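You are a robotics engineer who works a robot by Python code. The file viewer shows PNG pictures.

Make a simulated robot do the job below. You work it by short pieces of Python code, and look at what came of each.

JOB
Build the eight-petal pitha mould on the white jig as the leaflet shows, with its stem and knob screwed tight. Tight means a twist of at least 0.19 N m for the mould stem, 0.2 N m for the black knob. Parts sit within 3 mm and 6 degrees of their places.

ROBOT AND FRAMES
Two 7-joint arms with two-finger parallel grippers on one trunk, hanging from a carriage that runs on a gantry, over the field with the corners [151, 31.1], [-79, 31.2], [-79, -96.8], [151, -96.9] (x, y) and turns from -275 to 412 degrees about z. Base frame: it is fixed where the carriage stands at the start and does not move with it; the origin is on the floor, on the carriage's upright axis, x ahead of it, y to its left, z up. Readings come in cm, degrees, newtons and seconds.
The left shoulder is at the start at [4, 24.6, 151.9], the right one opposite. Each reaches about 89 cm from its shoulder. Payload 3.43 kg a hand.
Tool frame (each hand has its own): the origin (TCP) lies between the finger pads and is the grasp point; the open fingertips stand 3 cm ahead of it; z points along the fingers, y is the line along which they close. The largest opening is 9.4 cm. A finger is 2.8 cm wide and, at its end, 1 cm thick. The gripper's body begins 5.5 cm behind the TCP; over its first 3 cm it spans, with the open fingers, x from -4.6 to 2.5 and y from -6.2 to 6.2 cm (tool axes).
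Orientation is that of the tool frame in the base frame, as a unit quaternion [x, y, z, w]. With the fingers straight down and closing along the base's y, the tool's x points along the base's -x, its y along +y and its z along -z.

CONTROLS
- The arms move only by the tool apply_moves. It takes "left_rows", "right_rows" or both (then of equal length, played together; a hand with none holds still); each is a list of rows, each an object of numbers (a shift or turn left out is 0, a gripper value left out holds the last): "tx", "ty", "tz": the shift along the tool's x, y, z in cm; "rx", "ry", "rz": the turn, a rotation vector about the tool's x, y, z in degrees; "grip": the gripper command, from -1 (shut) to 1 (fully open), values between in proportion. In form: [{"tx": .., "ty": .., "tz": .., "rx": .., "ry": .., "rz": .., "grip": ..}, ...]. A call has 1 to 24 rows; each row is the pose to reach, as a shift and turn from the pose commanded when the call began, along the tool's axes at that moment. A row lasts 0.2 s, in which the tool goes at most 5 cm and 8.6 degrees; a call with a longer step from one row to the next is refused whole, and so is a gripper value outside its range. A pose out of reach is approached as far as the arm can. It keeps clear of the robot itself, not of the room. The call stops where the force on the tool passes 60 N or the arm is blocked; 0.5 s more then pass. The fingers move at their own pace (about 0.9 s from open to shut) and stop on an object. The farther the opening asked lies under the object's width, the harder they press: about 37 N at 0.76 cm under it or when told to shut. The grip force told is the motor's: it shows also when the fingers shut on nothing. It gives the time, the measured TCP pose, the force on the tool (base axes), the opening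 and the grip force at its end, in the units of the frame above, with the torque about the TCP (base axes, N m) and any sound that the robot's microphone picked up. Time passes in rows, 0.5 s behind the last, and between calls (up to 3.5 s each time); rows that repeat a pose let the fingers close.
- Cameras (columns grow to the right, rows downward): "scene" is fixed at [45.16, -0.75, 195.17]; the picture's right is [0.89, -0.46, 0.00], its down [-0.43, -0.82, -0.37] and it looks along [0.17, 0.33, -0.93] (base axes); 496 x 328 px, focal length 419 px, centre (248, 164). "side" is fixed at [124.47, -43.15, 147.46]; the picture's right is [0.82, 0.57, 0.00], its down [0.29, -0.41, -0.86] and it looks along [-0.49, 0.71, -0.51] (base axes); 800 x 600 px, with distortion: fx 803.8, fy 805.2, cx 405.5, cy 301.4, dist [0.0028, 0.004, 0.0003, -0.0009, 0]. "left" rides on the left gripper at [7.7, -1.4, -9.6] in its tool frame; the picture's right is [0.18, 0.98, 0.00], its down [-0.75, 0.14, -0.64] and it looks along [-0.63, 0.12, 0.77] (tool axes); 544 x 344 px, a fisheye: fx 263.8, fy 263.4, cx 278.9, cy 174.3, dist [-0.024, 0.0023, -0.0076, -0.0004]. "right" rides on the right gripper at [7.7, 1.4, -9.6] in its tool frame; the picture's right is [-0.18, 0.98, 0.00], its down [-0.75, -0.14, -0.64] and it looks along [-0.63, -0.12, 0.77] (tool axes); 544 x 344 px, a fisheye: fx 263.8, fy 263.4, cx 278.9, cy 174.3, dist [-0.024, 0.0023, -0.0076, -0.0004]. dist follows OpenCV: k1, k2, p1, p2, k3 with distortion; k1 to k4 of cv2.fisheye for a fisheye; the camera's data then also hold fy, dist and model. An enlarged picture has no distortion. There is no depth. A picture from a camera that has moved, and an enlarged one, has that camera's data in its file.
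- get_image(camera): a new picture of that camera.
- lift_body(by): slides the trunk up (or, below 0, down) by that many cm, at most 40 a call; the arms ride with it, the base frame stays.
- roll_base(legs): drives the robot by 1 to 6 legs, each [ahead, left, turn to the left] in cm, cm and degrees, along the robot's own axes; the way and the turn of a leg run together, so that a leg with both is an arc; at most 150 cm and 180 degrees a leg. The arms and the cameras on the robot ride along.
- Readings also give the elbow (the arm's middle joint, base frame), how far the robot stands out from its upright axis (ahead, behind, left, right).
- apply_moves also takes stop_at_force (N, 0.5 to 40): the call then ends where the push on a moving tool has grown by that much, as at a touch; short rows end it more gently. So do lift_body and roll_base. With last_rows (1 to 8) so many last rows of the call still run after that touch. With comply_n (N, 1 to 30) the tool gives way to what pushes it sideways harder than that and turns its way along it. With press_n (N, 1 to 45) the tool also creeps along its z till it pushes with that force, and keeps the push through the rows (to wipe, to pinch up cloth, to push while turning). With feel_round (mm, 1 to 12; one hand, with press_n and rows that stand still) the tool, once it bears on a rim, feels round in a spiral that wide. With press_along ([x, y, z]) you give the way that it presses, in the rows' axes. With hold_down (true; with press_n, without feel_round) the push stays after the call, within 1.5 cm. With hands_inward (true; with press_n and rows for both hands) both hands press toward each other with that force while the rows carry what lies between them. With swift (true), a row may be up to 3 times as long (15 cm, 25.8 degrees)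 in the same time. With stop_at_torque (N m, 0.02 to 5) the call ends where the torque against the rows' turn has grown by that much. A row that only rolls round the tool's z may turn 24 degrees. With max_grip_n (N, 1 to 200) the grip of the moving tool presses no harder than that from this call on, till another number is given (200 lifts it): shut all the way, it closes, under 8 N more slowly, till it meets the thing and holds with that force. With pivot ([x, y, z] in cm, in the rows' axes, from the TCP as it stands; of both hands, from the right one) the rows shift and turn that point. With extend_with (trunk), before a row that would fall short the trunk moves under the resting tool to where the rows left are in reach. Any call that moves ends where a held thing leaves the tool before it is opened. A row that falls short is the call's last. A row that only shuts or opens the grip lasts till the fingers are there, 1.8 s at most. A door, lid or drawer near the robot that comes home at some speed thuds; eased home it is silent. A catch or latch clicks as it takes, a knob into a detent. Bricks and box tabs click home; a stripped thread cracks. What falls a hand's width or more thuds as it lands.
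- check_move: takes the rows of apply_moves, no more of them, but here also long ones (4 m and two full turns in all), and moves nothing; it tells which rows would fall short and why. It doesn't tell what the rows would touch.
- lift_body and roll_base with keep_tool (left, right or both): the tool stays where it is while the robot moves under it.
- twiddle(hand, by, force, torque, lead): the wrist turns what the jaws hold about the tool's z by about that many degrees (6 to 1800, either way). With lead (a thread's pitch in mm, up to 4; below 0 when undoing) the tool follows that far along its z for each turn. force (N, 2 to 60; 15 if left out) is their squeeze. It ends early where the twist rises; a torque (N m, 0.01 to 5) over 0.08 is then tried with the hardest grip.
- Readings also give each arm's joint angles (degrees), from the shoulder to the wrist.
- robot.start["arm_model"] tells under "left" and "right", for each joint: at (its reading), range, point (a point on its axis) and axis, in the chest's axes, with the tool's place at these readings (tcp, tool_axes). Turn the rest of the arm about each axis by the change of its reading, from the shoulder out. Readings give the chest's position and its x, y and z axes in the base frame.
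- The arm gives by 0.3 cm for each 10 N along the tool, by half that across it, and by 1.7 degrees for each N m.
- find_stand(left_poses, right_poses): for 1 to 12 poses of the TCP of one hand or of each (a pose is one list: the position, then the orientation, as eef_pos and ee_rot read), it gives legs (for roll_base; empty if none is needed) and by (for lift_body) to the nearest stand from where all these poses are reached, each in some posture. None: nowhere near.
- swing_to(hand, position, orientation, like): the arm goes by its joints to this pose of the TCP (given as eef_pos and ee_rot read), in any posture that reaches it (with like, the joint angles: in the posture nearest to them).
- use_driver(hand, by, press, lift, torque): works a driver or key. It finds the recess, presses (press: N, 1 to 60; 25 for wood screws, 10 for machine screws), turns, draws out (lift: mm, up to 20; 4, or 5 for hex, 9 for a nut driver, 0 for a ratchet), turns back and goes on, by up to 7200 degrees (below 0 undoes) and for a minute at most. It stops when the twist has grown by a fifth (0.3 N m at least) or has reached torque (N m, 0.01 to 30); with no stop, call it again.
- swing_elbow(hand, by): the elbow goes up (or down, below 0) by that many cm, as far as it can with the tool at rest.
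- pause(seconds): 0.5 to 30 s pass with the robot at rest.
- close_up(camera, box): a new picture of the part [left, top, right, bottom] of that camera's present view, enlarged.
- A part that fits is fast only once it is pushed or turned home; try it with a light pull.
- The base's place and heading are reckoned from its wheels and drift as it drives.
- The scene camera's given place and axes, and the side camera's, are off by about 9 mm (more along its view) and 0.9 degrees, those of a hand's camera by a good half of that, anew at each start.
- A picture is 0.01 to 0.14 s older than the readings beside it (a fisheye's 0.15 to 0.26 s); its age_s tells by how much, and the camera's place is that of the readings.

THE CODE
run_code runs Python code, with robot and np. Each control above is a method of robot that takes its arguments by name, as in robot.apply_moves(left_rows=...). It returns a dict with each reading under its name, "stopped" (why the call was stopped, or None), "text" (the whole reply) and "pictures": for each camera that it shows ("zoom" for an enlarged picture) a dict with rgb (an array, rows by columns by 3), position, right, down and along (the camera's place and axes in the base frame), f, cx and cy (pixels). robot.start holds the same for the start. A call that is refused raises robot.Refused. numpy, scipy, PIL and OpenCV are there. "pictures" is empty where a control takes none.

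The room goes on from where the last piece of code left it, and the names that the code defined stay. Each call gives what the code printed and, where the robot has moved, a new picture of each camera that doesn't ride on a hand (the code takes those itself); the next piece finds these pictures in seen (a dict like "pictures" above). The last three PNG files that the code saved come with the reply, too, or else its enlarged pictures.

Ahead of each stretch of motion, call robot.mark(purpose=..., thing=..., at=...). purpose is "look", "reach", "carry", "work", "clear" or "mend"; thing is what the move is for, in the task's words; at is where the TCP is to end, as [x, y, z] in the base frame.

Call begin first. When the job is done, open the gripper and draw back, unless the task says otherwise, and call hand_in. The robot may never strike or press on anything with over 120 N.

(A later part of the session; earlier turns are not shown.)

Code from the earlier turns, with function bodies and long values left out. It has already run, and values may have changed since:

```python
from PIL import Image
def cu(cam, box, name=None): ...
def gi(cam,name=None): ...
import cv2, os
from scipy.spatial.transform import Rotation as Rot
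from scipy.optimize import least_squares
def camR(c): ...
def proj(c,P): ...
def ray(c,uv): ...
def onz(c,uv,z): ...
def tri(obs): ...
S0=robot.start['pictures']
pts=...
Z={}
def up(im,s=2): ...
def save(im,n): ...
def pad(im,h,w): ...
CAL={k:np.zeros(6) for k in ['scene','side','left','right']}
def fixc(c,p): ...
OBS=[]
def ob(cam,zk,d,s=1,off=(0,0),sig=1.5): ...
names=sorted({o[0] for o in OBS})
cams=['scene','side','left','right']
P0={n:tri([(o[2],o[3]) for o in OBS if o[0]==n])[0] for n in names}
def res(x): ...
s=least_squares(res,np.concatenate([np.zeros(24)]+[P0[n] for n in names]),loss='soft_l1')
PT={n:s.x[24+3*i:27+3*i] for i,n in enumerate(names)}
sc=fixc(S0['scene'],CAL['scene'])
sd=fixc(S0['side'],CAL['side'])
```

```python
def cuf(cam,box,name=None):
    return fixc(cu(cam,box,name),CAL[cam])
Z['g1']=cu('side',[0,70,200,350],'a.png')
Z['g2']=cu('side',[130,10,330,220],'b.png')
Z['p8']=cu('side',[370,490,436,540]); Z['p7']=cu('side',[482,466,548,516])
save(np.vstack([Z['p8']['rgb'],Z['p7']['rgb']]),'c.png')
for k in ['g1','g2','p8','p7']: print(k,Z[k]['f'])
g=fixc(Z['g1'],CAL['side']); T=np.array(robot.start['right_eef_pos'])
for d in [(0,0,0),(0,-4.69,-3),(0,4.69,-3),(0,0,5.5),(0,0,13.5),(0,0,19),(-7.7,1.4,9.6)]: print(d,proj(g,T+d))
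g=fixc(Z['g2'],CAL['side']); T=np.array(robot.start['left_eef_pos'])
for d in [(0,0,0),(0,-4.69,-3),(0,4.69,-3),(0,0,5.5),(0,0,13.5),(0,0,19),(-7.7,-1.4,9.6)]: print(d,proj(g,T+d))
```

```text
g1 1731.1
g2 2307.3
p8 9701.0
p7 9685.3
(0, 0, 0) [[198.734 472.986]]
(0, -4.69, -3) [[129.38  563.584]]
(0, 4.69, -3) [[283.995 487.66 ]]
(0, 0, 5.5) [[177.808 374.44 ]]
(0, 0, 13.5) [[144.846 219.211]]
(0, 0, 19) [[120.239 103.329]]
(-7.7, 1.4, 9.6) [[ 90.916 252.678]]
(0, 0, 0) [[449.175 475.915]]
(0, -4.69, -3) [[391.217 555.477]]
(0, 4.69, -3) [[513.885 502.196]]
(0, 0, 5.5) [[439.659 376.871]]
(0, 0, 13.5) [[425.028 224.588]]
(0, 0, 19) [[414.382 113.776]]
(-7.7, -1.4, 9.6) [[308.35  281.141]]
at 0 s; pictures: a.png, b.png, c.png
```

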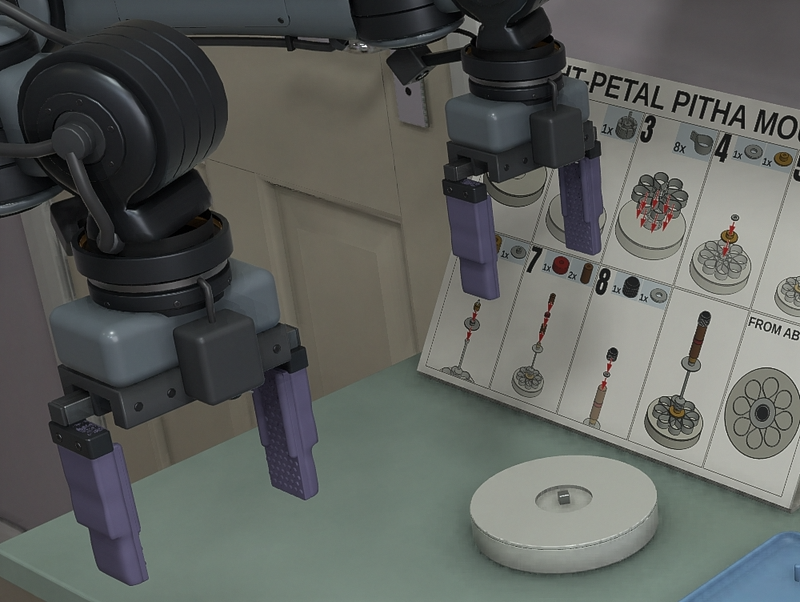

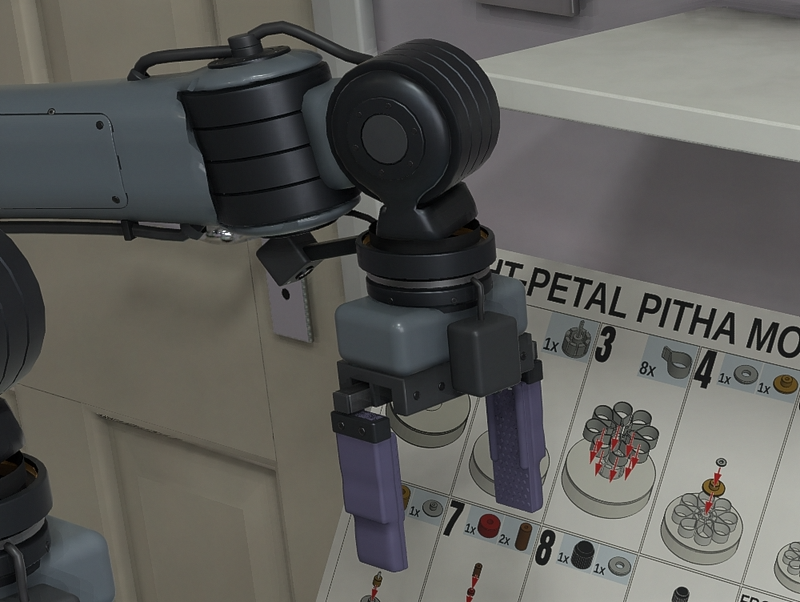

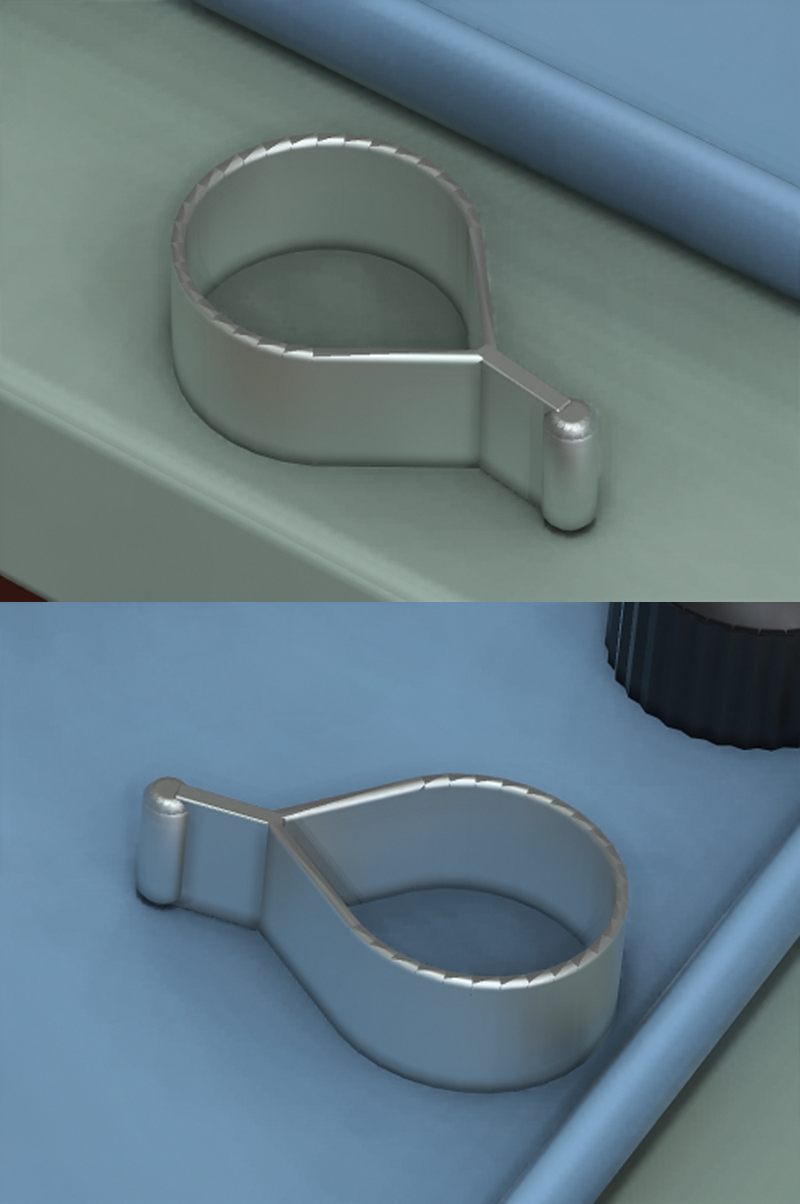

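```python
TR=np.array(robot.start['right_eef_pos']); TL=np.array(robot.start['left_eef_pos'])
KN=[('side',Z['g1'],TR+(0,-4.69,-3),(133,571),2.5),('side',Z['g1'],TR+(0,4.69,-3),(290,492),1.5),('side',Z['g2'],TL+(0,4.69,-3),(515.5,507),1.5)]
def res2(x):
    C={c:x[6*i:6*i+6] for i,c in enumerate(cams)}
    return np.concatenate([res(x)]+[(proj(fixc(z,C[c]),P)[0]-uv)/sg for c,z,P,uv,sg in KN])
s=least_squares(res2,s.x,loss='soft_l1')
for i,c in enumerate(cams): CAL[c]=s.x[6*i:6*i+6]; print(c,CAL[c])
PT={n:s.x[24+3*i:27+3*i] for i,n in enumerate(names)}
for n in names: print(n,PT[n])
F=lambda k,c: fixc(Z[k],CAL[c])
p8=F('p8','side'); zt=PT['b8'][2]
print('P8 bead',onz(p8,(574,409),zt),'junction',onz(p8,(486,350),zt))
J=onz(p8,(486,350),zt)
for h in [1.2,1.3,1.4,1.5,1.6]: print(h,proj(p8,J-(0,0,h)))
rim=[(171,250),(200,185),(260,143),(320,134),(400,149),(455,188),(480,228),(190,303),(235,338),(290,356)]
Q=np.array([onz(p8,u,zt) for u in rim])[:,:2]
def circfit(Q):
    A=np.c_[2*Q,np.ones(len(Q))]; b=(Q**2).sum(1); x=np.linalg.lstsq(A,b,rcond=None)[0]; return x[:2],np.sqrt(x[2]+x[0]**2+x[1]**2)
c,r=circfit(Q); print(c,r,np.linalg.norm(c-J[:2]),np.linalg.norm(c-onz(p8,(574,409),zt)[:2]))
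# ring centres from scene zooms
rc={1:('c1',(497,463)),2:('c2',(414,715-656)),3:('c3',(32,335)),4:('c2',(533,791-656)),5:('c3',(374,438)),6:('c3',(596,108)),7:('c4',(729,755-656)),8:('c4',(652,1141-656))}
PET={}
for i,(k,uv) in rc.items():
    b=PT['b%d'%i]; c=onz(F(k,'scene'),(uv[0]/2,uv[1]/2),b[2]); d=b-c
    PET[i]=(c,np.degrees(np.arctan2(d[1],d[0]))); print(i,c,round(PET[i][1],1),np.linalg.norm(d))
print('knob',tri([(F('c3','scene'),(669/2,543/2)),(F('s4','side'),(695,264))]))
```

```text
scene [-0.253  0.53  -0.448 -0.026 -1.272  1.197]
side [ 0.044 -0.132  0.358  0.635  0.319 -0.254]
left [ 0.008  0.063 -0.882 -0.262 -0.064  0.14 ]
right [-0.015  0.037  0.149 -0.166 -0.536 -0.024]
b1 [44.502 24.192 81.162]
b2 [66.01  48.597 81.163]
b3 [76.379 47.667 81.162]
b4 [73.902 40.421 81.81 ]
b5 [88.813 36.046 81.811]
b6 [107.167  46.061  81.158]
b7 [92.332 22.803 81.811]
b8 [88.261 12.295 81.173]
bush [77.965 14.348 81.172]
cap [70.977 20.444 81.54 ]
guard [90.677 49.497 80.785]
peg [40.82  37.658 82.763]
red [67.886 31.73  81.309]
stem [ 93.242  41.091 102.495]
stud [86.124 26.871 84.426]
t1 [60.296 34.145 81.559]
t2 [60.256 41.167 81.572]
t3 [66.873 41.142 81.578]
t4 [66.904 34.121 82.269]
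t5 [73.455 34.094 82.276]
t6 [80.012 41.159 81.582]
t7 [80.03  34.133 81.574]
t8 [86.621 34.145 81.568]
t9 [93.199 34.103 81.571]
washA [54.565 20.416 80.081]
washB [96.767 49.75  80.067]
woodA [49.112 15.466 83.382]
woodB [58.765 50.877 83.393]
P8 bead [88.235 12.376 81.173] junction [87.142 12.525 81.173]
1.2 [[484.786 443.691]]
1.3 [[484.685 451.444]]
1.4 [[484.585 459.188]]
1.5 [[484.485 466.924]]
1.6 [[484.385 474.651]]
[85.13  12.773] 1.4703020084652643 2.0271810754778397 3.1297843948560877
1 [45.912 21.408 81.162] 116.9 3.121355525394481
2 [69.169 48.694 81.163] -178.2 3.160972042667839
3 [78.461 50.04  81.162] -131.3 3.156483165253457
4 [71.807 42.756 81.81 ] -48.1 3.1371648579031017
5 [88.007 39.067 81.811] -75.1 3.1267171188141267
6 [104.582  48.006  81.158] -37.0 3.2354192644237445
7 [95.403 23.395 81.811] -169.1 3.1279007753202337
8 [85.146 12.752 81.173] -8.4 3.1483400088527023
knob (array([95.472, 29.382, 82.419]), [0.009, 0.009])
at 0 s; pictures: none, as the robot has not moved
```

```python
AM=robot.start['arm_model']
def fk(h,q,full=False):
    m=AM[h]; R=np.eye(3); t=np.zeros(3); pts=[]; axs=[]
    for i in range(7):
        p=np.array(m['point'][i]); a=np.array(m['axis'][i]); a=a/np.linalg.norm(a)
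        pts.append(R@p+t); axs.append(R@a)
        Ri=Rot.from_rotvec(a*np.radians(q[i]-m['at'][i])).as_matrix()
        t=t+R@(p-Ri@p); R=R@Ri
    P=R@np.array(m['tcp'])+t; A=R@np.array(m['tool_axes']).T
    return (P,A,np.array(pts),np.array(axs)) if full else (P,A)
def Rz(a): return Rot.from_euler('z',a,degrees=True).as_matrix()
def Rdown(camdir,tilt=0,roll=0):
    # tool pointing down, tool x (camera side) toward heading camdir; tilt about tool y
    x=np.array([np.cos(np.radians(camdir)),np.sin(np.radians(camdir)),0]); z=np.array([0,0,-1.]); y=np.cross(z,x)
    return np.stack([x,y,z],1)@Rot.from_euler('yx',[tilt,roll],degrees=True).as_matrix()
def ik(h,P,R,stand,q0=None,w=0.01):
    x,y,hd,zc=stand; B=Rz(hd); Pc=B.T@(np.array(P)-(x,y,zc)); Rc=B.T@R
    rg=np.array(AM[h]['range']); q0=np.array(AM[h]['at'] if q0 is None else q0,float)
    def f(q):
        p,a=fk(h,q); return np.r_[p-Pc,np.degrees(Rot.from_matrix(a@Rc.T).as_rotvec())*.3,w*(q-q0)*[.2,.5,.2,.2,1,.2,.01]]
    s=least_squares(f,np.clip(q0,rg[:,0]+3,rg[:,1]-3),bounds=(rg[:,0]+2,rg[:,1]-2),max_nfev=60)
    return s.x,np.linalg.norm(s.fun[:6])
tg={'jig':(40.8,37.7,86),'jigL':(36.6,37.7,86),'jigB':(38,41,86),'jigtop':(40.8,37.7,114),'P6':(104.6,48,83.5),'woodA':(49.1,15.5,84),'P8':(85,12.7,83.5),'bush':(78,14.3,83),'stem':(93.2,41.1,104),'washB':(96.8,49.7,83),'woodB':(58.8,50.9,84),'P1':(45.9,21.4,83.5)}
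for stand in [(50,0,90,148),(55,-5,100,145),(58,0,110,148),(52,-6,90,142),(60,-4,115,145)]:
    print(stand)
    for k,P in tg.items():
        q,e=ik('right',P,Rdown(-90),stand)
        el=Rz(stand[2])@fk('right',q,1)[2][3]+(stand[0],stand[1],stand[3])
        print('  ',k,q.round(0),round(e,2),el.round(0))
```

```text
(50, 0, 90, 148)
   jig [ 13. -13. -43.  58.   2. -76.  43.] 0.0 [ 65.  13. 117.]
   jigL [ 17. -19. -45.  48.   2. -73.  47.] 0.0 [ 62.  15. 119.]
   jigB [ 21. -20. -41.  42.   2. -71.  43.] 0.0 [ 61.  17. 120.]
   jigtop [  12.  -12.  -44.  103.    0. -113.   45.] 2.34 [ 65.  13. 117.]
   P6 [ 34.  20.  29.  20.   2. -59. -37.] 0.01 [ 88.  24. 124.]
   woodA [ -7.  14. -65.  92.   3. -76.  63.] 0.0 [ 80.   1. 115.]
   P8 [-33. -21.  36. 105. -11. -67. -31.] 0.02 [ 64. -11. 120.]
   bush [-40. -14.  15. 106.   2. -64. -21.] 0.0 [ 67. -15. 121.]
   stem [   5.    3.   26.  103.    2. -108.  -28.] 0.0 [ 78.   9. 115.]
   washB [ 27.  12.  24.  36.   3. -65. -29.] 0.0 [ 83.  22. 120.]
   woodB [ 23.  -8. -17.  46.   2. -70.  16.] 0.0 [ 69.  20. 118.]
   P1 [ -4.   5. -58.  83.   2. -76.  56.] 0.0 [ 75.   3. 114.]
(55, -5, 100, 145)
   jig [ 19. -14. -35.  55.   2. -79.  46.] 0.0 [ 66.  14. 115.]
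   jigL [ 25. -20. -36.  43.   2. -74.  49.] 0.0 [ 63.  16. 118.]
   jigB [ 29. -21. -31.  37.   2. -72.  45.] 0.0 [ 62.  18. 119.]
   jigtop [  19.  -14.  -35.   98.    0. -113.   48.] 2.94 [ 66.  14. 115.]
   P6 [ 22.  17.  37.  45.   3. -73. -33.] 0.0 [ 87.  19. 116.]
   woodA [ -6.   9. -57.  93.   2. -82.  65.] 0.0 [ 82.   2. 111.]
   P8 [-39. -21.  30. 113. -12. -69. -15.] 0.03 [ 71. -17. 118.]
   bush [-43.  -7.   6. 112.   3. -68.  -2.] 0.0 [ 78. -18. 118.]
   stem [   4.    3.   31.  108.    1. -113.  -22.] 0.11 [ 81.   9. 112.]
   washB [ 20.  11.  30.  51.   3. -74. -24.] 0.0 [ 84.  18. 115.]
   woodB [ 26.  -6. -11.  48.   2. -74.  20.] 0.0 [ 72.  20. 116.]
   P1 [ -1.   1. -51.  83.   2. -81.  59.] 0.0 [ 77.   4. 111.]
(58, 0, 110, 148)
   jig [ 12. -10. -36.  61.   2. -77.  55.] 0.0 [ 70.  19. 116.]
   jigL [ 18. -15. -37.  50.   2. -74.  57.] 0.0 [ 66.  20. 118.]
   jigB [ 21. -15. -32.  48.   2. -73.  53.] 0.0 [ 66.  22. 119.]
   jigtop [  12.   -9.  -36.  105.    0. -113.   57.] 2.54 [ 70.  19. 116.]
   P6 [  7.   9.  55.  63.   2. -74. -37.] 0.0 [ 85.  20. 115.]
   woodA [ -6.  10. -63.  88.   2. -77.  81.] 0.0 [ 83.  11. 114.]
   P8 [-57.  -5.  14. 109. -14. -51.  20.] 0.02 [ 87. -14. 127.]
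   bush [-53. -10.   4. 108.   4. -55.   6.] 0.0 [ 83. -13. 125.]
   stem [  -8.   -7.   43.  120.    2. -109.  -26.] 0.0 [ 79.   9. 114.]
   washB [  6.   4.  45.  67.   3. -74. -27.] 0.0 [ 82.  19. 115.]
   woodB [ 12.  -2.  -8.  63.   3. -75.  26.] 0.0 [ 75.  21. 115.]
   P1 [ -3.   3. -55.  81.   2. -76.  72.] 0.0 [ 79.  12. 114.]
(52, -6, 90, 142)
   jig [ 21. -18. -39.  55.   2. -82.  40.] 0.0 [ 64.  11. 113.]
   jigL [ 30. -21. -42.  41. -24. -75.  70.] 0.21 [ 63.  15. 116.]
   jigB [ 35. -21. -40.  35. -27. -71.  70.] 0.49 [ 63.  18. 118.]
   jigtop [  22.  -19.  -38.   94.    0. -113.   42.] 3.62 [ 64.  12. 114.]
   P6 [ 38.  19.  23.  26.   3. -68. -32.] 0.01 [ 89.  20. 119.]
   woodA [ -6.   9. -57.  98.   2. -87.  56.] 0.0 [ 79.  -4. 108.]
   P8 [-33. -18.  24. 115.   2. -78. -32.] 0.0 [ 68. -17. 113.]
   bush [-37.  -4.   4. 114.   3. -77.  -8.] 0.0 [ 75. -20. 113.]
   stem [  14.    5.   20.  101.    0. -113.  -21.] 0.8 [ 81.   9. 110.]
   washB [ 34.  12.  18.  37.   3. -72. -24.] 0.0 [ 84.  19. 116.]
   woodB [ 33. -11. -15.  39.   2. -74.  17.] 0.0 [ 69.  19. 116.]
   P1 [ -0.   0. -53.  87.   2. -86.  51.] 0.0 [ 74.  -0. 108.]
(60, -4, 115, 145)
   jig [ 15.  -9. -29.  63.   2. -81.  53.] 0.0 [ 70.  17. 114.]
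   jigL [ 22. -14. -30.  52.   2. -78.  56.] 0.0 [ 66.  19. 116.]
   jigB [ 24. -13. -26.  50.   2. -77.  52.] 0.0 [ 66.  21. 116.]
   jigtop [  16.   -9.  -29.  105.    0. -113.   55.] 3.52 [ 69.  18. 114.]
   P6 [  7.  10.  57.  67.   3. -79. -35.] 0.0 [ 86.  19. 112.]
   woodA [ -7.   9. -55.  93.   2. -82.  78.] 0.0 [ 84.   9. 111.]
   P8 [-53. -21.  25. 115. -16. -59.   7.] 0.03 [ 81. -16. 123.]
   bush [-53.  -7.   2. 114.   5. -61.  14.] 0.0 [ 88. -14. 122.]
   stem [  -5.   -5.   47.  121.    1. -113.  -22.] 0.35 [ 80.   9. 111.]
   washB [  6.   6.  47.  71.   3. -79. -25.] 0.0 [ 83.  18. 112.]
   woodB [ 14.  -1.  -3.  65.   2. -79.  26.] 0.0 [ 75.  20. 113.]
   P1 [ -2.   2. -47.  84.   2. -81.  70.] 0.0 [ 79.  10. 111.]
at 0 s; pictures: none, as the robot has not moved
```

```python
LAST=robot.start
def pose(h='right',r=None):
    r=LAST if r is None else r
    return np.array(r[h+'_eef_pos'],float),Rot.from_quat(r[h+'_ee_rot']).as_matrix()
def ypr(R):
    # camdir, tilt, roll such that R=Rdown(camdir,tilt,roll) (approx. for small roll)
    y=R[:,1]; cd=np.degrees(np.arctan2(y[1],y[0]))+90
    e=Rot.from_matrix(Rdown(cd).T@R).as_euler('yxz',degrees=True)
    return np.array([(cd+270)%360-270,e[0],e[1]])
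def path(W,blend=3.):
    # W: rows [x,y,z,camdir,tilt,roll]; corner-blended dense polyline
    W=np.array(W,float); out=[W[0]]
    for i in range(1,len(W)-1):
        a,b,c=W[i-1],W[i],W[i+1]; la=np.linalg.norm((b-a)[:3]); lc=np.linalg.norm((c-b)[:3])
        p=b+(a-b)*min(.5,blend/max(la,1e-6)); q=b+(c-b)*min(.5,blend/max(lc,1e-6))
        out+=list(np.linspace(out[-1],p,20)[1:])
        out+=[(1-t)**2*p+2*t*(1-t)*b+t*t*q for t in np.linspace(0,1,20)[1:]]
    out+=list(np.linspace(out[-1],W[-1],20)[1:])
    return np.array(out)
def sample(D,v=3.6,w=7.6,n=None,nmin=2):
    ds=np.maximum(np.linalg.norm(np.diff(D[:,:3],axis=0),axis=1)/v,np.linalg.norm(np.diff(D[:,3:],axis=0),axis=1)/w)+1e-9
    S=np.r_[0,np.cumsum(ds)]
    if n is None: n=max(nmin,int(np.ceil(S[-1]+2.5)) if S[-1]>1.5 else int(np.ceil(S[-1]*2.6)))
    k=np.arange(n)+.5; sp=np.minimum(1,np.minimum((k+.3)/2.3,(n-k+.1)/3.2)); u=np.cumsum(sp)/sp.sum()*S[-1]
    return np.stack([np.interp(u,S,D[:,j]) for j in range(6)],1)
def torows(Q,P0,R0,grip=None,g0=None):
    rows=[]
    for i,q in enumerate(Q):
        t=R0.T@(q[:3]-P0); rv=Rot.from_matrix(R0.T@Rdown(*q[3:6])).as_rotvec(degrees=True)
        row=dict(zip(['tx','ty','tz','rx','ry','rz'],[round(float(a),4) for a in np.r_[t,rv]]))
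        if grip is not None and i>=(g0 or 0): row['grip']=float(grip)
        rows.append(row)
    return rows
def gcmd(gap): return float(np.clip(gap/9.4*2-1,-1,1))
def show(r,h='right'):
    P,R=pose(h,r); print('t',r['clock'],'P',P,'ypr',ypr(R).round(2),'F',r[h+'_contact_force'],'T',r[h+'_wrist_torque'],'gap',r[h+'_finger_gap'],'gf',r[h+'_gripper_force'],'q',r[h+'_joint angles'],'stopped:',r['stopped'])
print(ypr(pose('right')[1]),ypr(pose('left')[1]))
hs=F('hub_side','side'); zt=PT['stud'][2]-2.3
# slot outer top corners in the side enlargement
cor=[(376,413),(409,414),(254,373),(278,388),(500,390),(521,373),(209,310),(208,293),(550,310),(547,292)]
for zt in [81.9,82.1,82.3]:
    Q=np.array([onz(hs,u,zt) for u in cor])[:,:2]; c,r=circfit(Q); a=np.degrees(np.arctan2(*(Q-c).T[::-1]))
    print(zt,c,r,a.reshape(-1,2).mean(1)%45,np.linalg.norm(Q[0::2]-Q[1::2],axis=1))
print(onz(hs,(388,131),PT['stud'][2]))
jl=F('jig_left','left'); Q=np.array([onz(jl,u,PT['peg'][2]) for u in [(278,319),(293,336),(278,352),(263,336)]])[:,:2]
print(np.degrees(np.arctan2(*(Q-Q.mean(0)).T[::-1])),np.linalg.norm(Q-np.roll(Q,1,0),axis=1))
```

```text
[-180.    0.    0.] [-180.    0.    0.]
81.9 [86.087 26.958] 1.964386913007512 [35.27  34.86  35.109 34.861 35.726] [0.372 0.365 0.396 0.302 0.32 ]
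82.1 [86.203 26.745] 1.9583881897079092 [35.27  34.86  35.109 34.861 35.726] [0.371 0.364 0.395 0.301 0.319]
82.3 [86.32  26.532] 1.9523894664083103 [35.27  34.86  35.109 34.861 35.726] [0.37  0.363 0.394 0.3   0.318]
[86.102 26.907 84.426]
[-172.679   99.86     7.323  -78.959] [0.748 0.709 0.733 0.694]
at 0 s; pictures: none, as the robot has not moved
```

```python
STAND=(55,-5,100)
rel=Rz(-100)@(np.array([86.1,26.9,0])-(55,-5,0)); print(rel)
Pr,Rr=pose('right'); Pl,Rl=pose('left')
Qr=sample(path([np.r_[Pr,-180,0,0],[rel[0],rel[1],Pr[2],-199.8,0,0]]))
Ql=sample(path([np.r_[Pl,-180,0,0],[37,31,Pl[2],-180,0,0]]),n=len(Qr))
rr=torows(Qr,Pr,Rr,grip=gcmd(6.4)); lr=torows(Ql,Pl,Rl)
ck=robot.check_move(left_rows=lr,right_rows=rr); print(ck['text'])
robot.mark(purpose='reach',thing='hub',at=[86.1,26.9,96.7])
LAST=robot.apply_moves(left_rows=lr,right_rows=rr); show(LAST); show(LAST,'left')
th=np.radians(100); leg=Rz(-50)@np.array([55.1,-5,0])*(th/2)/np.sin(th/2); print(leg)
if LAST['stopped'] is None:
    LAST=robot.roll_base(legs=[[float(leg[0]),float(leg[1]),100]]); print(LAST['text'])
```

```text
[ 26.015 -36.167   0.   ]
left hand would fall short: row 14, 15, 16 (row 14: the arm would meet the robot's body; short by 0.3 cm and 0.0 degrees; another posture of the arm reaches the last pose; with extend_with the robot looks for a place from which the rows are in reach)
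t 6.4 P [ 26.06 -36.2  104.78] ypr [-199.7    -0.09   -0.13] F [-0.5, -0.6, 0.5] T [-0.01, 0.0, -0.03] gap 6.41 gf 0.1 q [54.5, 77.8, -96.3, 123.5, -57.2, -27.7, 147.4] stopped: None
t 6.4 P [ 36.85  31.05 102.32] ypr [-180.    0.    0.] F [0.6, 0.3, -0.2] T [0.01, 0.01, 0.01] gap 9.38 gf 0.0 q [-9.7, 0.6, 7.3, 109.7, 9.9, -100.3, -16.9] stopped: None
[ 35.984 -51.745   0.   ]
clock: 11.2
left_eef_pos: [17.26, 25.38, 102.44]
left_ee_rot: [0.77, -0.638, -0.001, 0.0]
left_contact_force: [0.3, 0.2, -0.9]
left_wrist_torque: [-0.03, -0.01, 0.01]
left_finger_gap: 9.38
left_gripper_force: 0.0
left_joint angles: [-9.6, 0.6, 7.3, 109.7, 9.9, -100.4, -16.9]
left_elbow: [29.3, -8.35, 118.19]
right_eef_pos: [85.35, 27.2, 104.78]
right_ee_rot: [-0.65, 0.76, 0.0, 0.0]
right_contact_force: [0.4, 0.0, 0.5]
right_wrist_torque: [-0.01, 0.01, -0.02]
right_finger_gap: 6.41
right_gripper_force: 0.0
right_joint angles: [54.4, 77.8, -96.3, 123.4, -57.3, -27.7, 147.4]
right_elbow: [108.44, 17.25, 145.48]
trunk travel left (down, up): [-67.2, 10.9]
robot x, y, heading: [54.68, -5.23, 100.9]
stands out: [41.8, 9.4, 37.2, 64.3]
chest position: [54.61, -5.25, 151.94]
chest axes: [[-0.1852, 0.9827, 0.0001], [-0.9827, -0.1852, 0.0], [0.0, -0.0001, 1.0]]
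cut short: leg 1
at 11 s; pictures: scene, side
```

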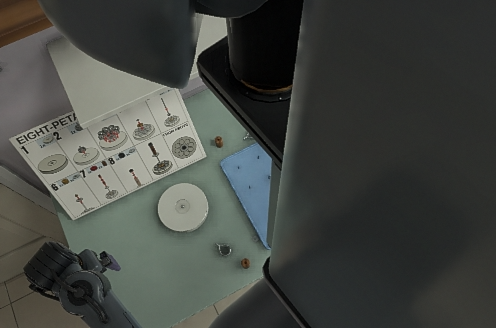

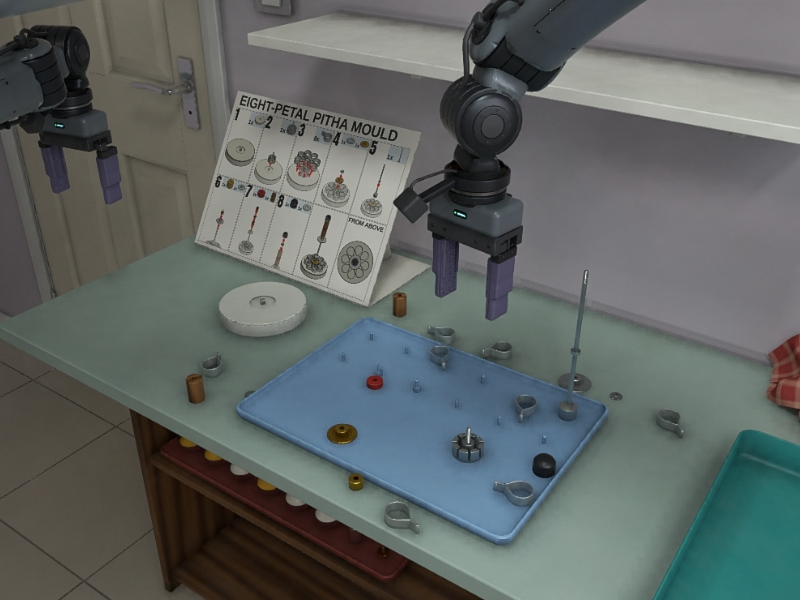

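```python
cu('side',[215,105,305,190],'a.png')
cu('side',[195,170,290,262],'b.png')
a=cu('scene',[30,145,110,185]); b=cu('scene',[45,180,115,215]); save(np.vstack([up(a['rgb']),up(b['rgb'])]),'c.png')
```

```text
at 11 s; pictures: a.png, b.png, c.png
```

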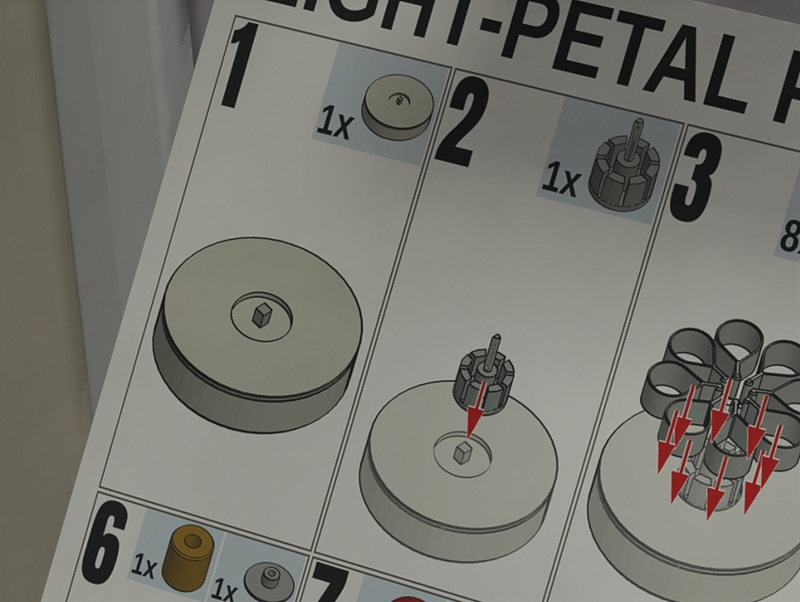

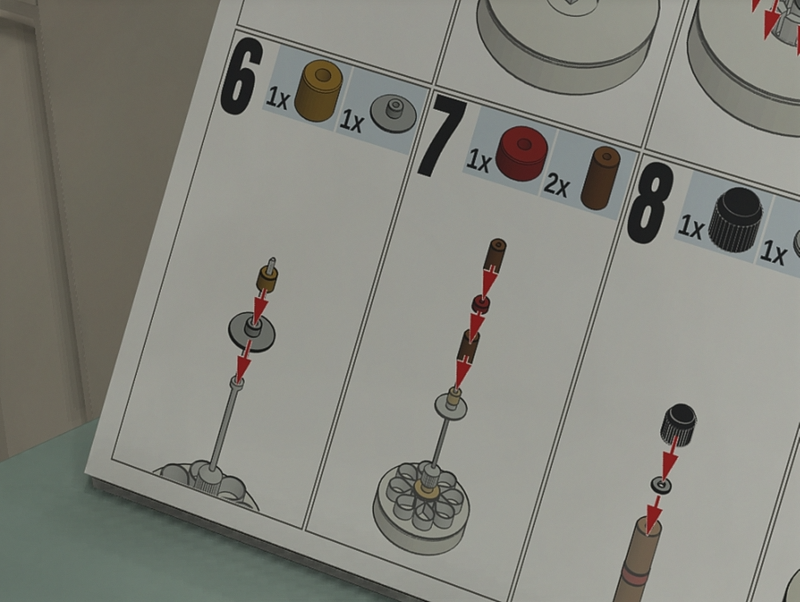

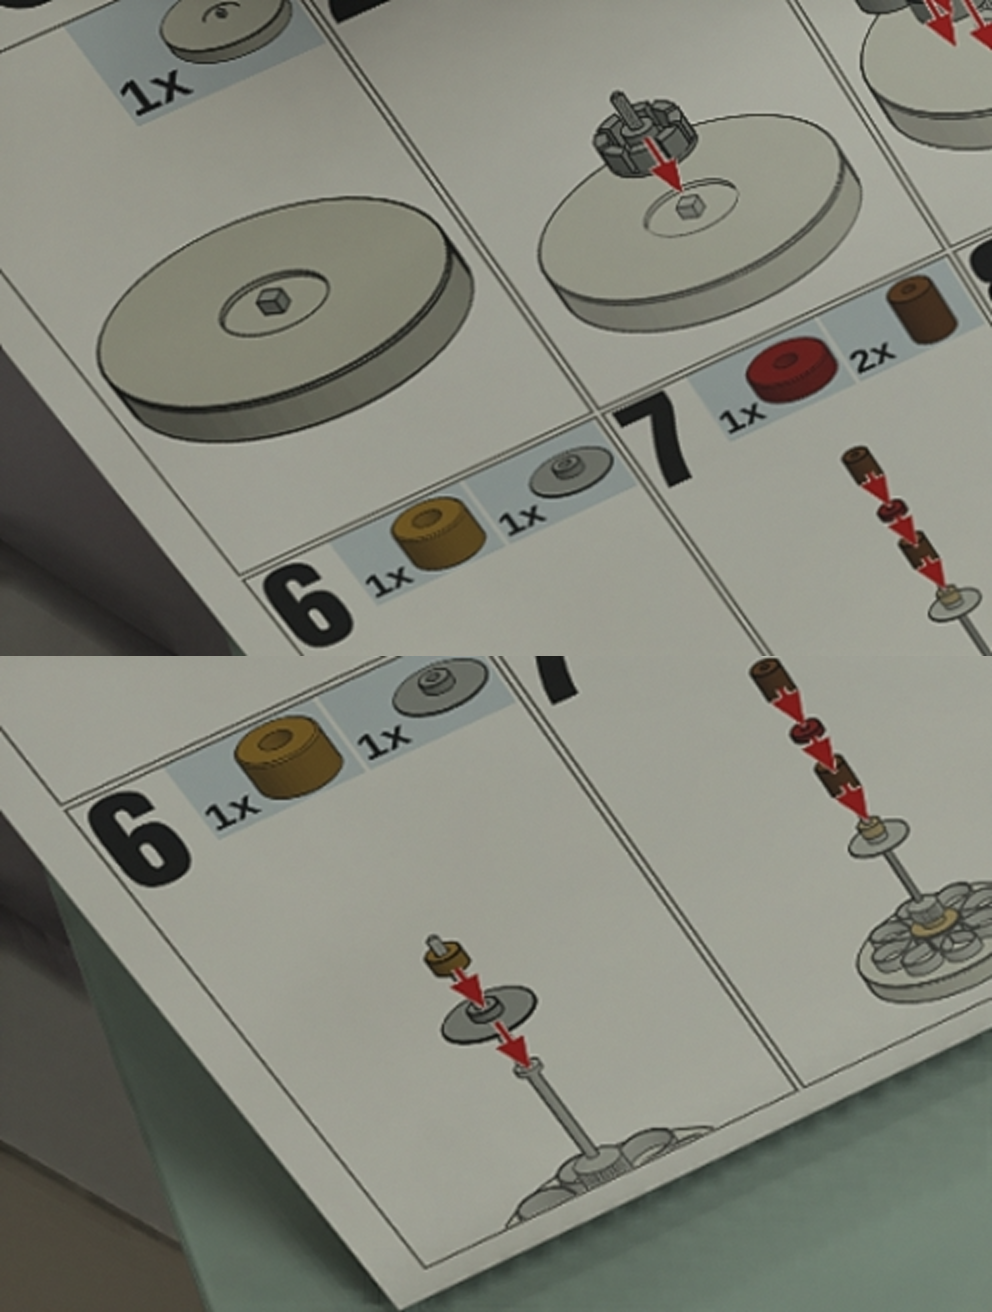

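```python
r=robot.get_image(camera='right'); print(r['text']); print({k:v for k,v in r.items() if k not in('pictures','text')})
a=r['pictures']['right']; print({k:v for k,v in a.items() if k!='rgb'})
b=gi('left'); save(np.vstack([up(a['rgb']),up(b['rgb'])]),'a.png')
z=cu('right',[230,40,320,130],'b.png'); print({k:v for k,v in z.items() if k!='rgb'})
```

```text
taken
{'stopped': None, 'taken': ''}
{'position': array([ 82.89,  19.82, 114.25]), 'right': array([-0.942,  0.334,  0.001]), 'down': array([0.256, 0.721, 0.644]), 'along': array([ 0.214,  0.607, -0.765]), 'f': 263.8, 'cx': 278.9, 'cy': 174.3, 'fy': 263.4, 'dist': array([-0.024,  0.002, -0.008, -0.   ]), 'model': 'fisheye', 'age_s': 0.22}
{'position': array([ 82.89,  19.82, 114.25]), 'right': array([-0.942,  0.334,  0.001]), 'down': array([0.256, 0.721, 0.644]), 'along': array([ 0.214,  0.607, -0.765]), 'f': 1355.5, 'cx': 294.7, 'cy': 774.3, 'age_s': 0.22}
at 11 s; pictures: a.png, b.png
```

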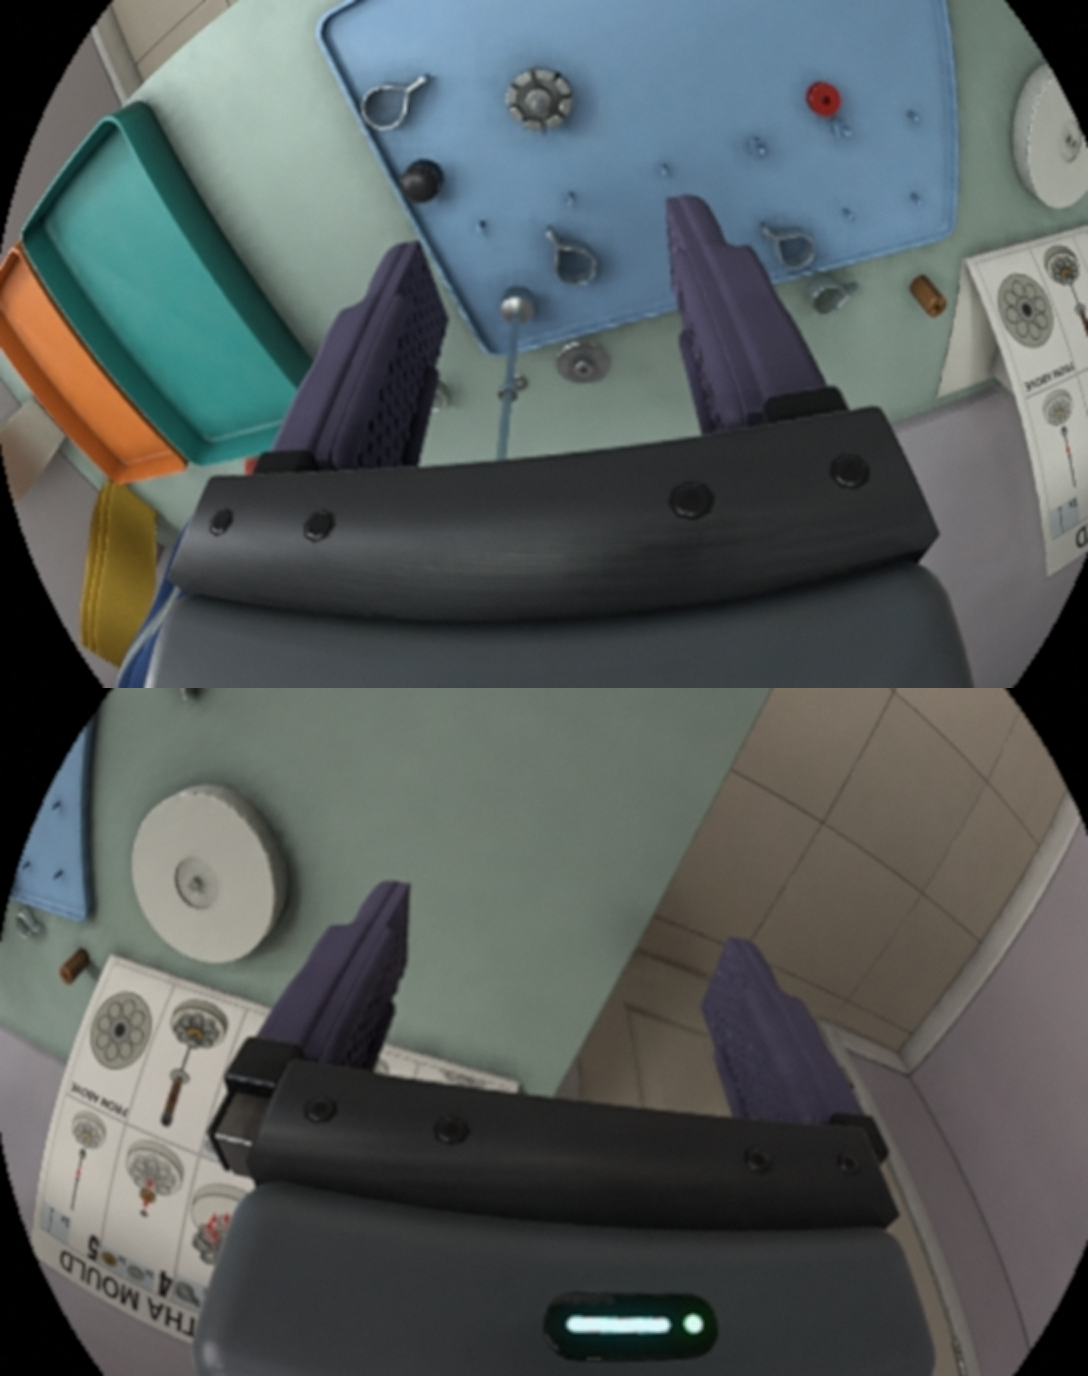

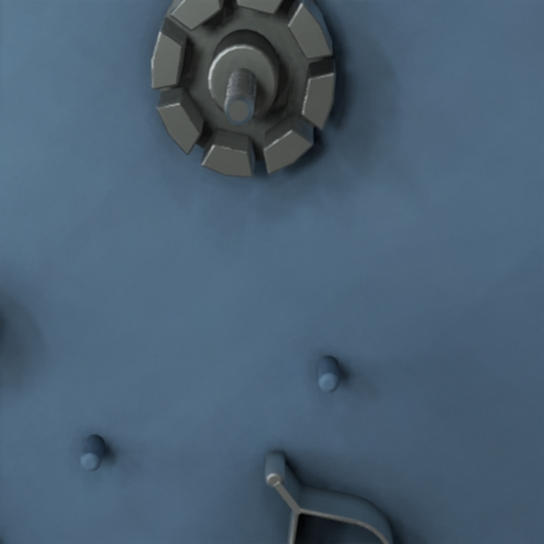

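```python
RAW={}   # present full pictures (camera data)
def refresh(cs=('right','side','left','scene')):
    for c in cs: RAW[c]=gi(c)
def zoom_at(cam,P,half,minf=None):
    # enlargement centred on P that covers +-half cm; returns raw (uncorrected) camera dict
    c=fixc(RAW[cam],CAL[cam]); P=np.array(P,float); H,W=RAW[cam]['rgb'].shape[:2]
    d=P-c['position']; d/=np.linalg.norm(d); e1=np.cross(d,[.3,.2,1]); e1/=np.linalg.norm(e1); e2=np.cross(d,e1)
    uv=proj(c,[P+half*(np.cos(a)*e1+np.sin(a)*e2) for a in np.linspace(0,6.28,16)])
    lo=uv.min(0); hi=uv.max(0); m=(lo+hi)/2; s=np.maximum((hi-lo)/2,10)
    box=[max(0,m[0]-s[0]),max(0,m[1]-s[1]),min(W,m[0]+s[0]),min(H,m[1]+s[1])]
    z=cu(cam,np.round(box)); z['cam']=cam; return z
def C(z): return fixc(z,CAL[z['cam']])
def ortho(z,P,half,n=300,rot=0):
    c=C(z); t=(np.arange(n)-(n-1)/2)*2*half/n; X,Y=np.meshgrid(t,-t)
    G=np.stack([X.ravel(),Y.ravel(),0*X.ravel()],1)@Rz(rot).T+np.array(P)
    uv=proj(c,G).astype(np.float32)-PIX0
    return cv2.remap(z['rgb'],uv[:,0].reshape(n,n),uv[:,1].reshape(n,n),cv2.INTER_CUBIC)
PIX0=0.0
def enh(im):
    a=im.astype(float); lo,hi=np.percentile(a,[.5,99.5]); return np.clip((a-lo)/(hi-lo+1)*255,0,255).astype(np.uint8)
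def montage(tiles,cols):
    h,w=tiles[0].shape[:2]; rows=-(-len(tiles)//cols); o=np.zeros((rows*h,cols*w,3),np.uint8)
    for i,t in enumerate(tiles): o[i//cols*h:i//cols*h+h,i%cols*w:i%cols*w+w]=t
    return o
TILES={}
def tiles(tag,cam,nms,half=1.5,n=240,cols=5,fn='a.png'):
    T=[]; TILES[tag]=[]
    for k in nms:
        z=zoom_at(cam,PT[k],half*1.6); im=enh(ortho(z,PT[k],half,n)).copy()
        cv2.putText(im,k,(3,14),0,.5,(255,255,0),1); cv2.rectangle(im,(0,0),(n-1,n-1),(0,0,0),1)
        T.append(im); TILES[tag].append((k,z,PT[k].copy(),half,n,cols))
    save(montage(T,cols),fn)
def pick(tag,pix,view,sig=.015):
    # pix: montage coordinates, one per tile (None to skip)
    for i,((k,z,P,half,n,cols),p) in enumerate(zip(TILES[tag],pix)):
        if p is None: continue
        u=p[0]-i%cols*n-(n-1)/2; v=p[1]-i//cols*n-(n-1)/2
        Q=P+np.array([u,-v,0])*2*half/n
        uv=proj(C(z),Q)[0]; dist=np.linalg.norm(Q-z['position'])
        OB2.append((k,z['cam'],view,{a:b for a,b in z.items() if a!='rgb'},uv,sig/dist*z['f']))
OB2=[]
refresh()
VP={'A':pose('right')}
tiles('A','right',['stud','t1','t2','t3','t5','t7','t8','t9','red','b5','b7','b4','guard','woodB','peg'])
tiles('AL','left',['peg','t1','t2','woodB','b2'],fn='b.png')
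```

```text
at 11 s; pictures: a.png, b.png
```

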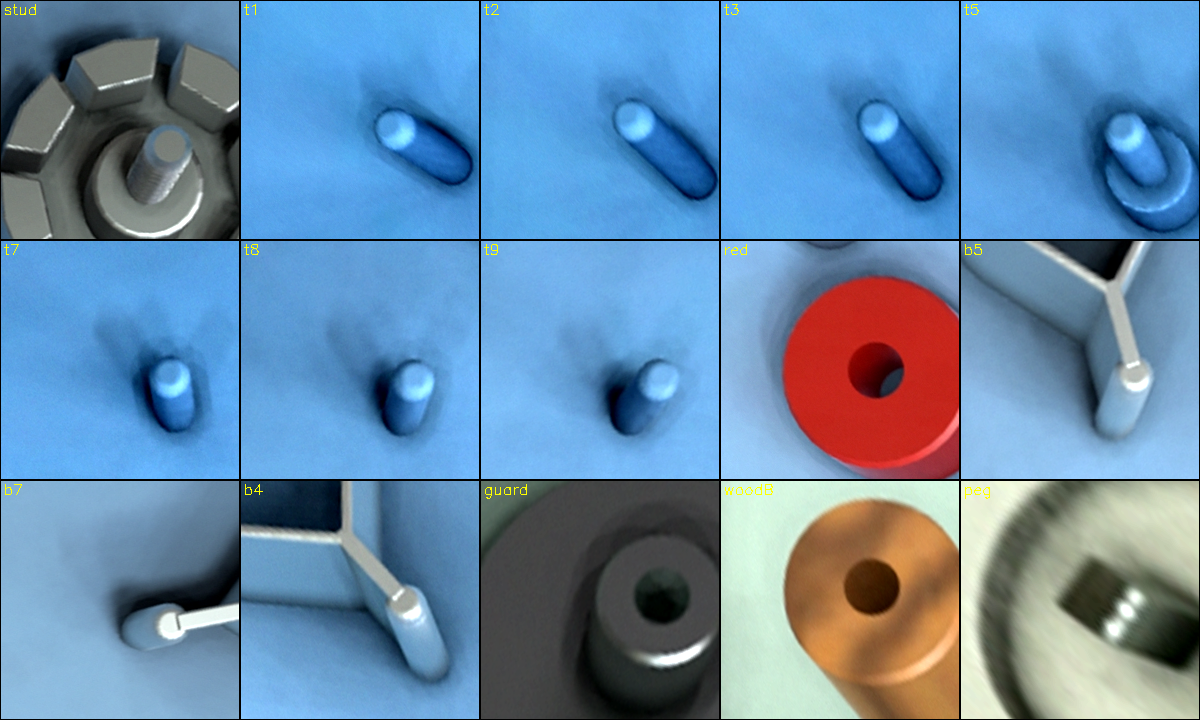

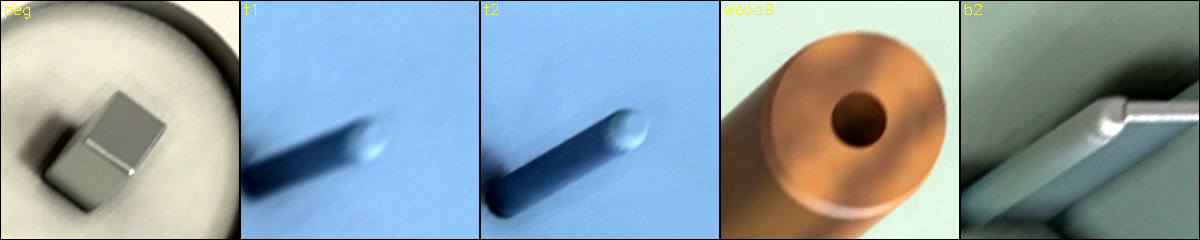

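```python
pick('A',[(168,145),(393,128),(631,118),(877,119),(1125,127),(171,373),(416,377),(661,377),(876,370),(1135,373),(170,624),(403,601),(662,595),(872,586),(1090,595)],'A')
pick('AL',[(126,129),None,(632,127),(859,119),(1115,110)],'AL')
VP['AL']=pose('left')
robot.mark(purpose='reach',thing='hub',at=[86.1,26.9,96.7])
LAST=robot.lift_body(by=-8); show(LAST); show(LAST,'left'); print(LAST['right_elbow'],LAST['chest position'])
refresh(); VP['B']=pose('right')
tiles('B','right',['stud','t1','t2','t3','t5','t7','t8','t9','red','b5','b7','b4','t6','cap','t4'])
save(up(RAW['right']['rgb']),'b.png')
```

```text
t 12.8 P [85.41 27.25 96.98] ypr [-98.92  -0.16  -0.01] F [0.2, 0.2, -0.4] T [0.02, 0.0, -0.03] gap 6.41 gf 0.1 q [54.1, 77.8, -95.9, 123.5, -57.4, -27.7, 147.5] stopped: None
t 12.8 P [17.22 25.37 94.45] ypr [-79.29  -0.09  -0.07] F [0.2, -0.3, 0.3] T [-0.03, 0.0, 0.01] gap 9.38 gf 0.0 q [-9.6, 0.5, 7.5, 109.8, 9.6, -100.4, -16.8] stopped: None
[108.35, 17.43, 137.75] [54.59, -5.09, 144.01]
Traceback (most recent call last):
  File "code17", line 8, in <module>
    tiles('B','right',['stud','t1','t2','t3','t5','t7','t8','t9','red','b5','b7','b4','t6','cap','t4'])
    ~~~~~^^^^^^^^^^^^^^^^^^^^^^^^^^^^^^^^^^^^^^^^^^^^^^^^^^^^^^^^^^^^^^^^^^^^^^^^^^^^^^^^^^^^^^^^^^^^^^
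  File "code16", line 30, in tiles
    z=zoom_at(cam,PT[k],half*1.6); im=enh(ortho(z,PT[k],half,n)).copy()
  File "code16", line 12, in zoom_at
    z=cu(cam,np.round(box)); z['cam']=cam; return z
  File "code2", line 3, in cu
    r=robot.close_up(camera=cam, box=[int(b) for b in box]); z=r['pictures']['zoom']
Refused: -6 is not a number from 0 to 344
at 13 s; pictures: scene, side, 083_zoom.png, 084_zoom.png, 085_zoom.png
```

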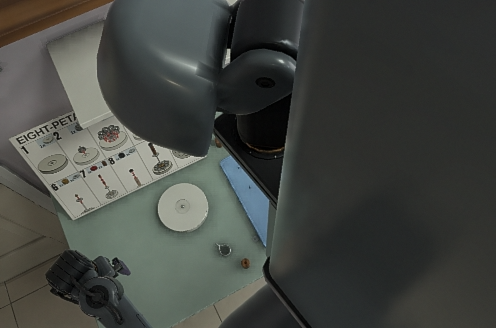

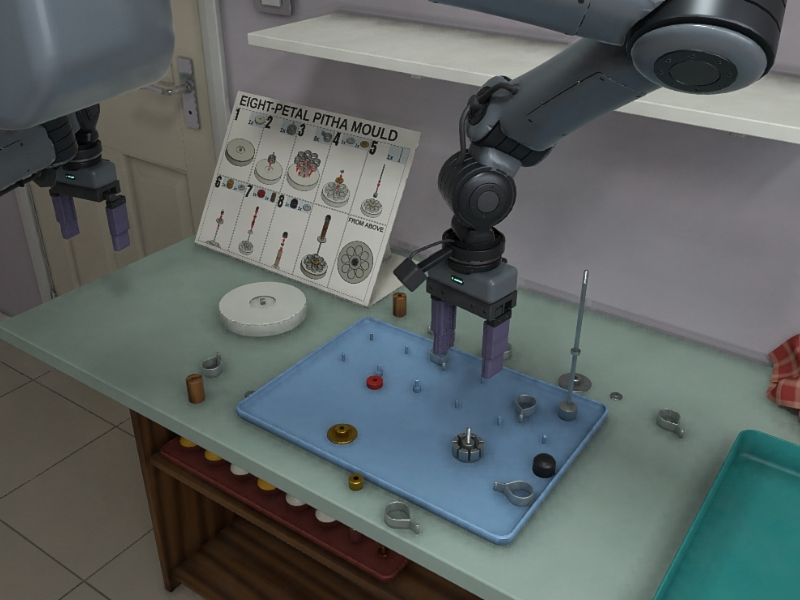

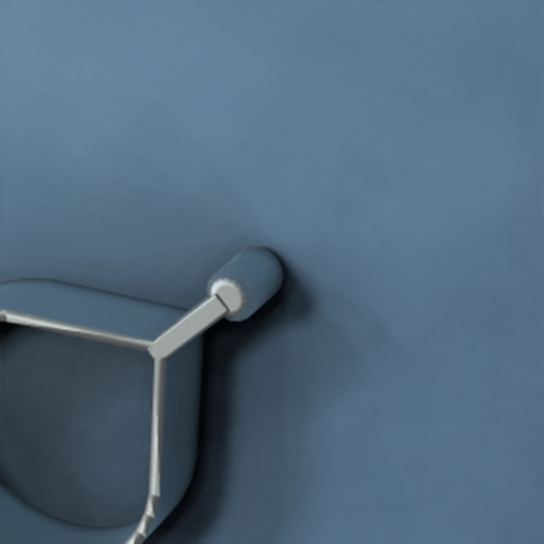

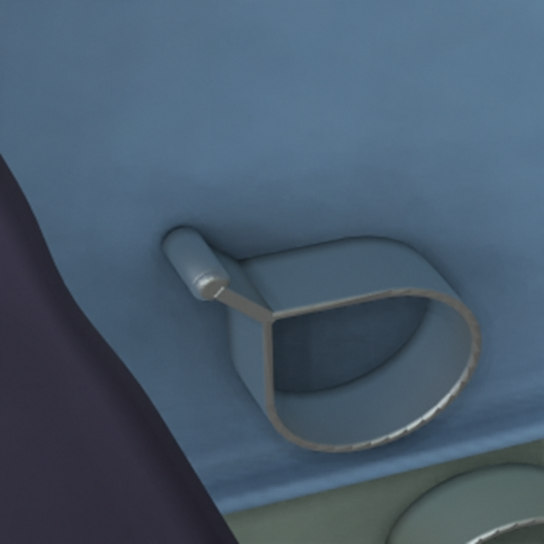

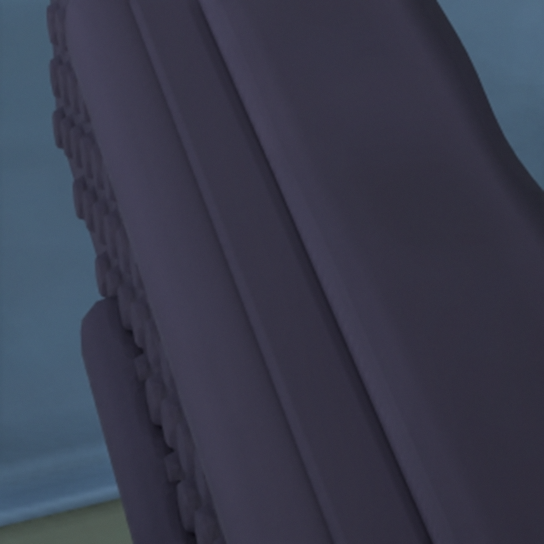

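```python
tiles('B','right',['stud','t1','t2','t3','t5','t7','t8','t9','red','b5','b7','b4','t4','woodB','guard'])
P,R=pose('right'); g=LAST['right_finger_gap']
f1=zoom_at('right',P+R@[0,g/2+.4,2.6],2.3); f2=zoom_at('right',P+R@[0,-g/2-.4,2.6],2.3)
fs=zoom_at('side',P+R@[0,0,2],4.5)
def draw(z,pts,col=(255,255,0),im=None,s=1,r=1):
    im=(up(z['rgb'],s) if s!=1 else z['rgb'].copy()) if im is None else im
    for u in proj(C(z),pts):
        u=(u-PIX0+.5)*s-.5
        if np.all(np.abs(u)<1e4): cv2.circle(im,(int(round(u[0]*8)),int(round(u[1]*8))),int(r*8),col,-1,cv2.LINE_AA,3)
    return im
def seg(a,b,n=12): return np.linspace(a,b,n)
def fingerpts(P,R,g):
    o=[]
    for sg in (1,-1):
        c=[(1.4,sg*g/2,3),(1.4,sg*(g/2+1),3),(-1.4,sg*(g/2+1),3),(-1.4,sg*g/2,3)]
        for i in range(4): o+=list(seg(c[i],c[(i+1)%4],6))
        for i in range(4): o+=list(seg(c[i],np.array(c[i])-(0,0,2),6))
    return np.array(o)@R.T+P
fp=fingerpts(P,R,g)
def e2(z): 
    o=dict(z); o['rgb']=enh(z['rgb']); return o
save(np.hstack([draw(e2(f2),fp),draw(e2(f1),fp)]),'b.png'); save(draw(fs,fp),'c.png')
Z['f1']=f1;Z['f2']=f2;Z['fs']=fs
```

```text
at 13 s; pictures: a.png, b.png, c.png
```

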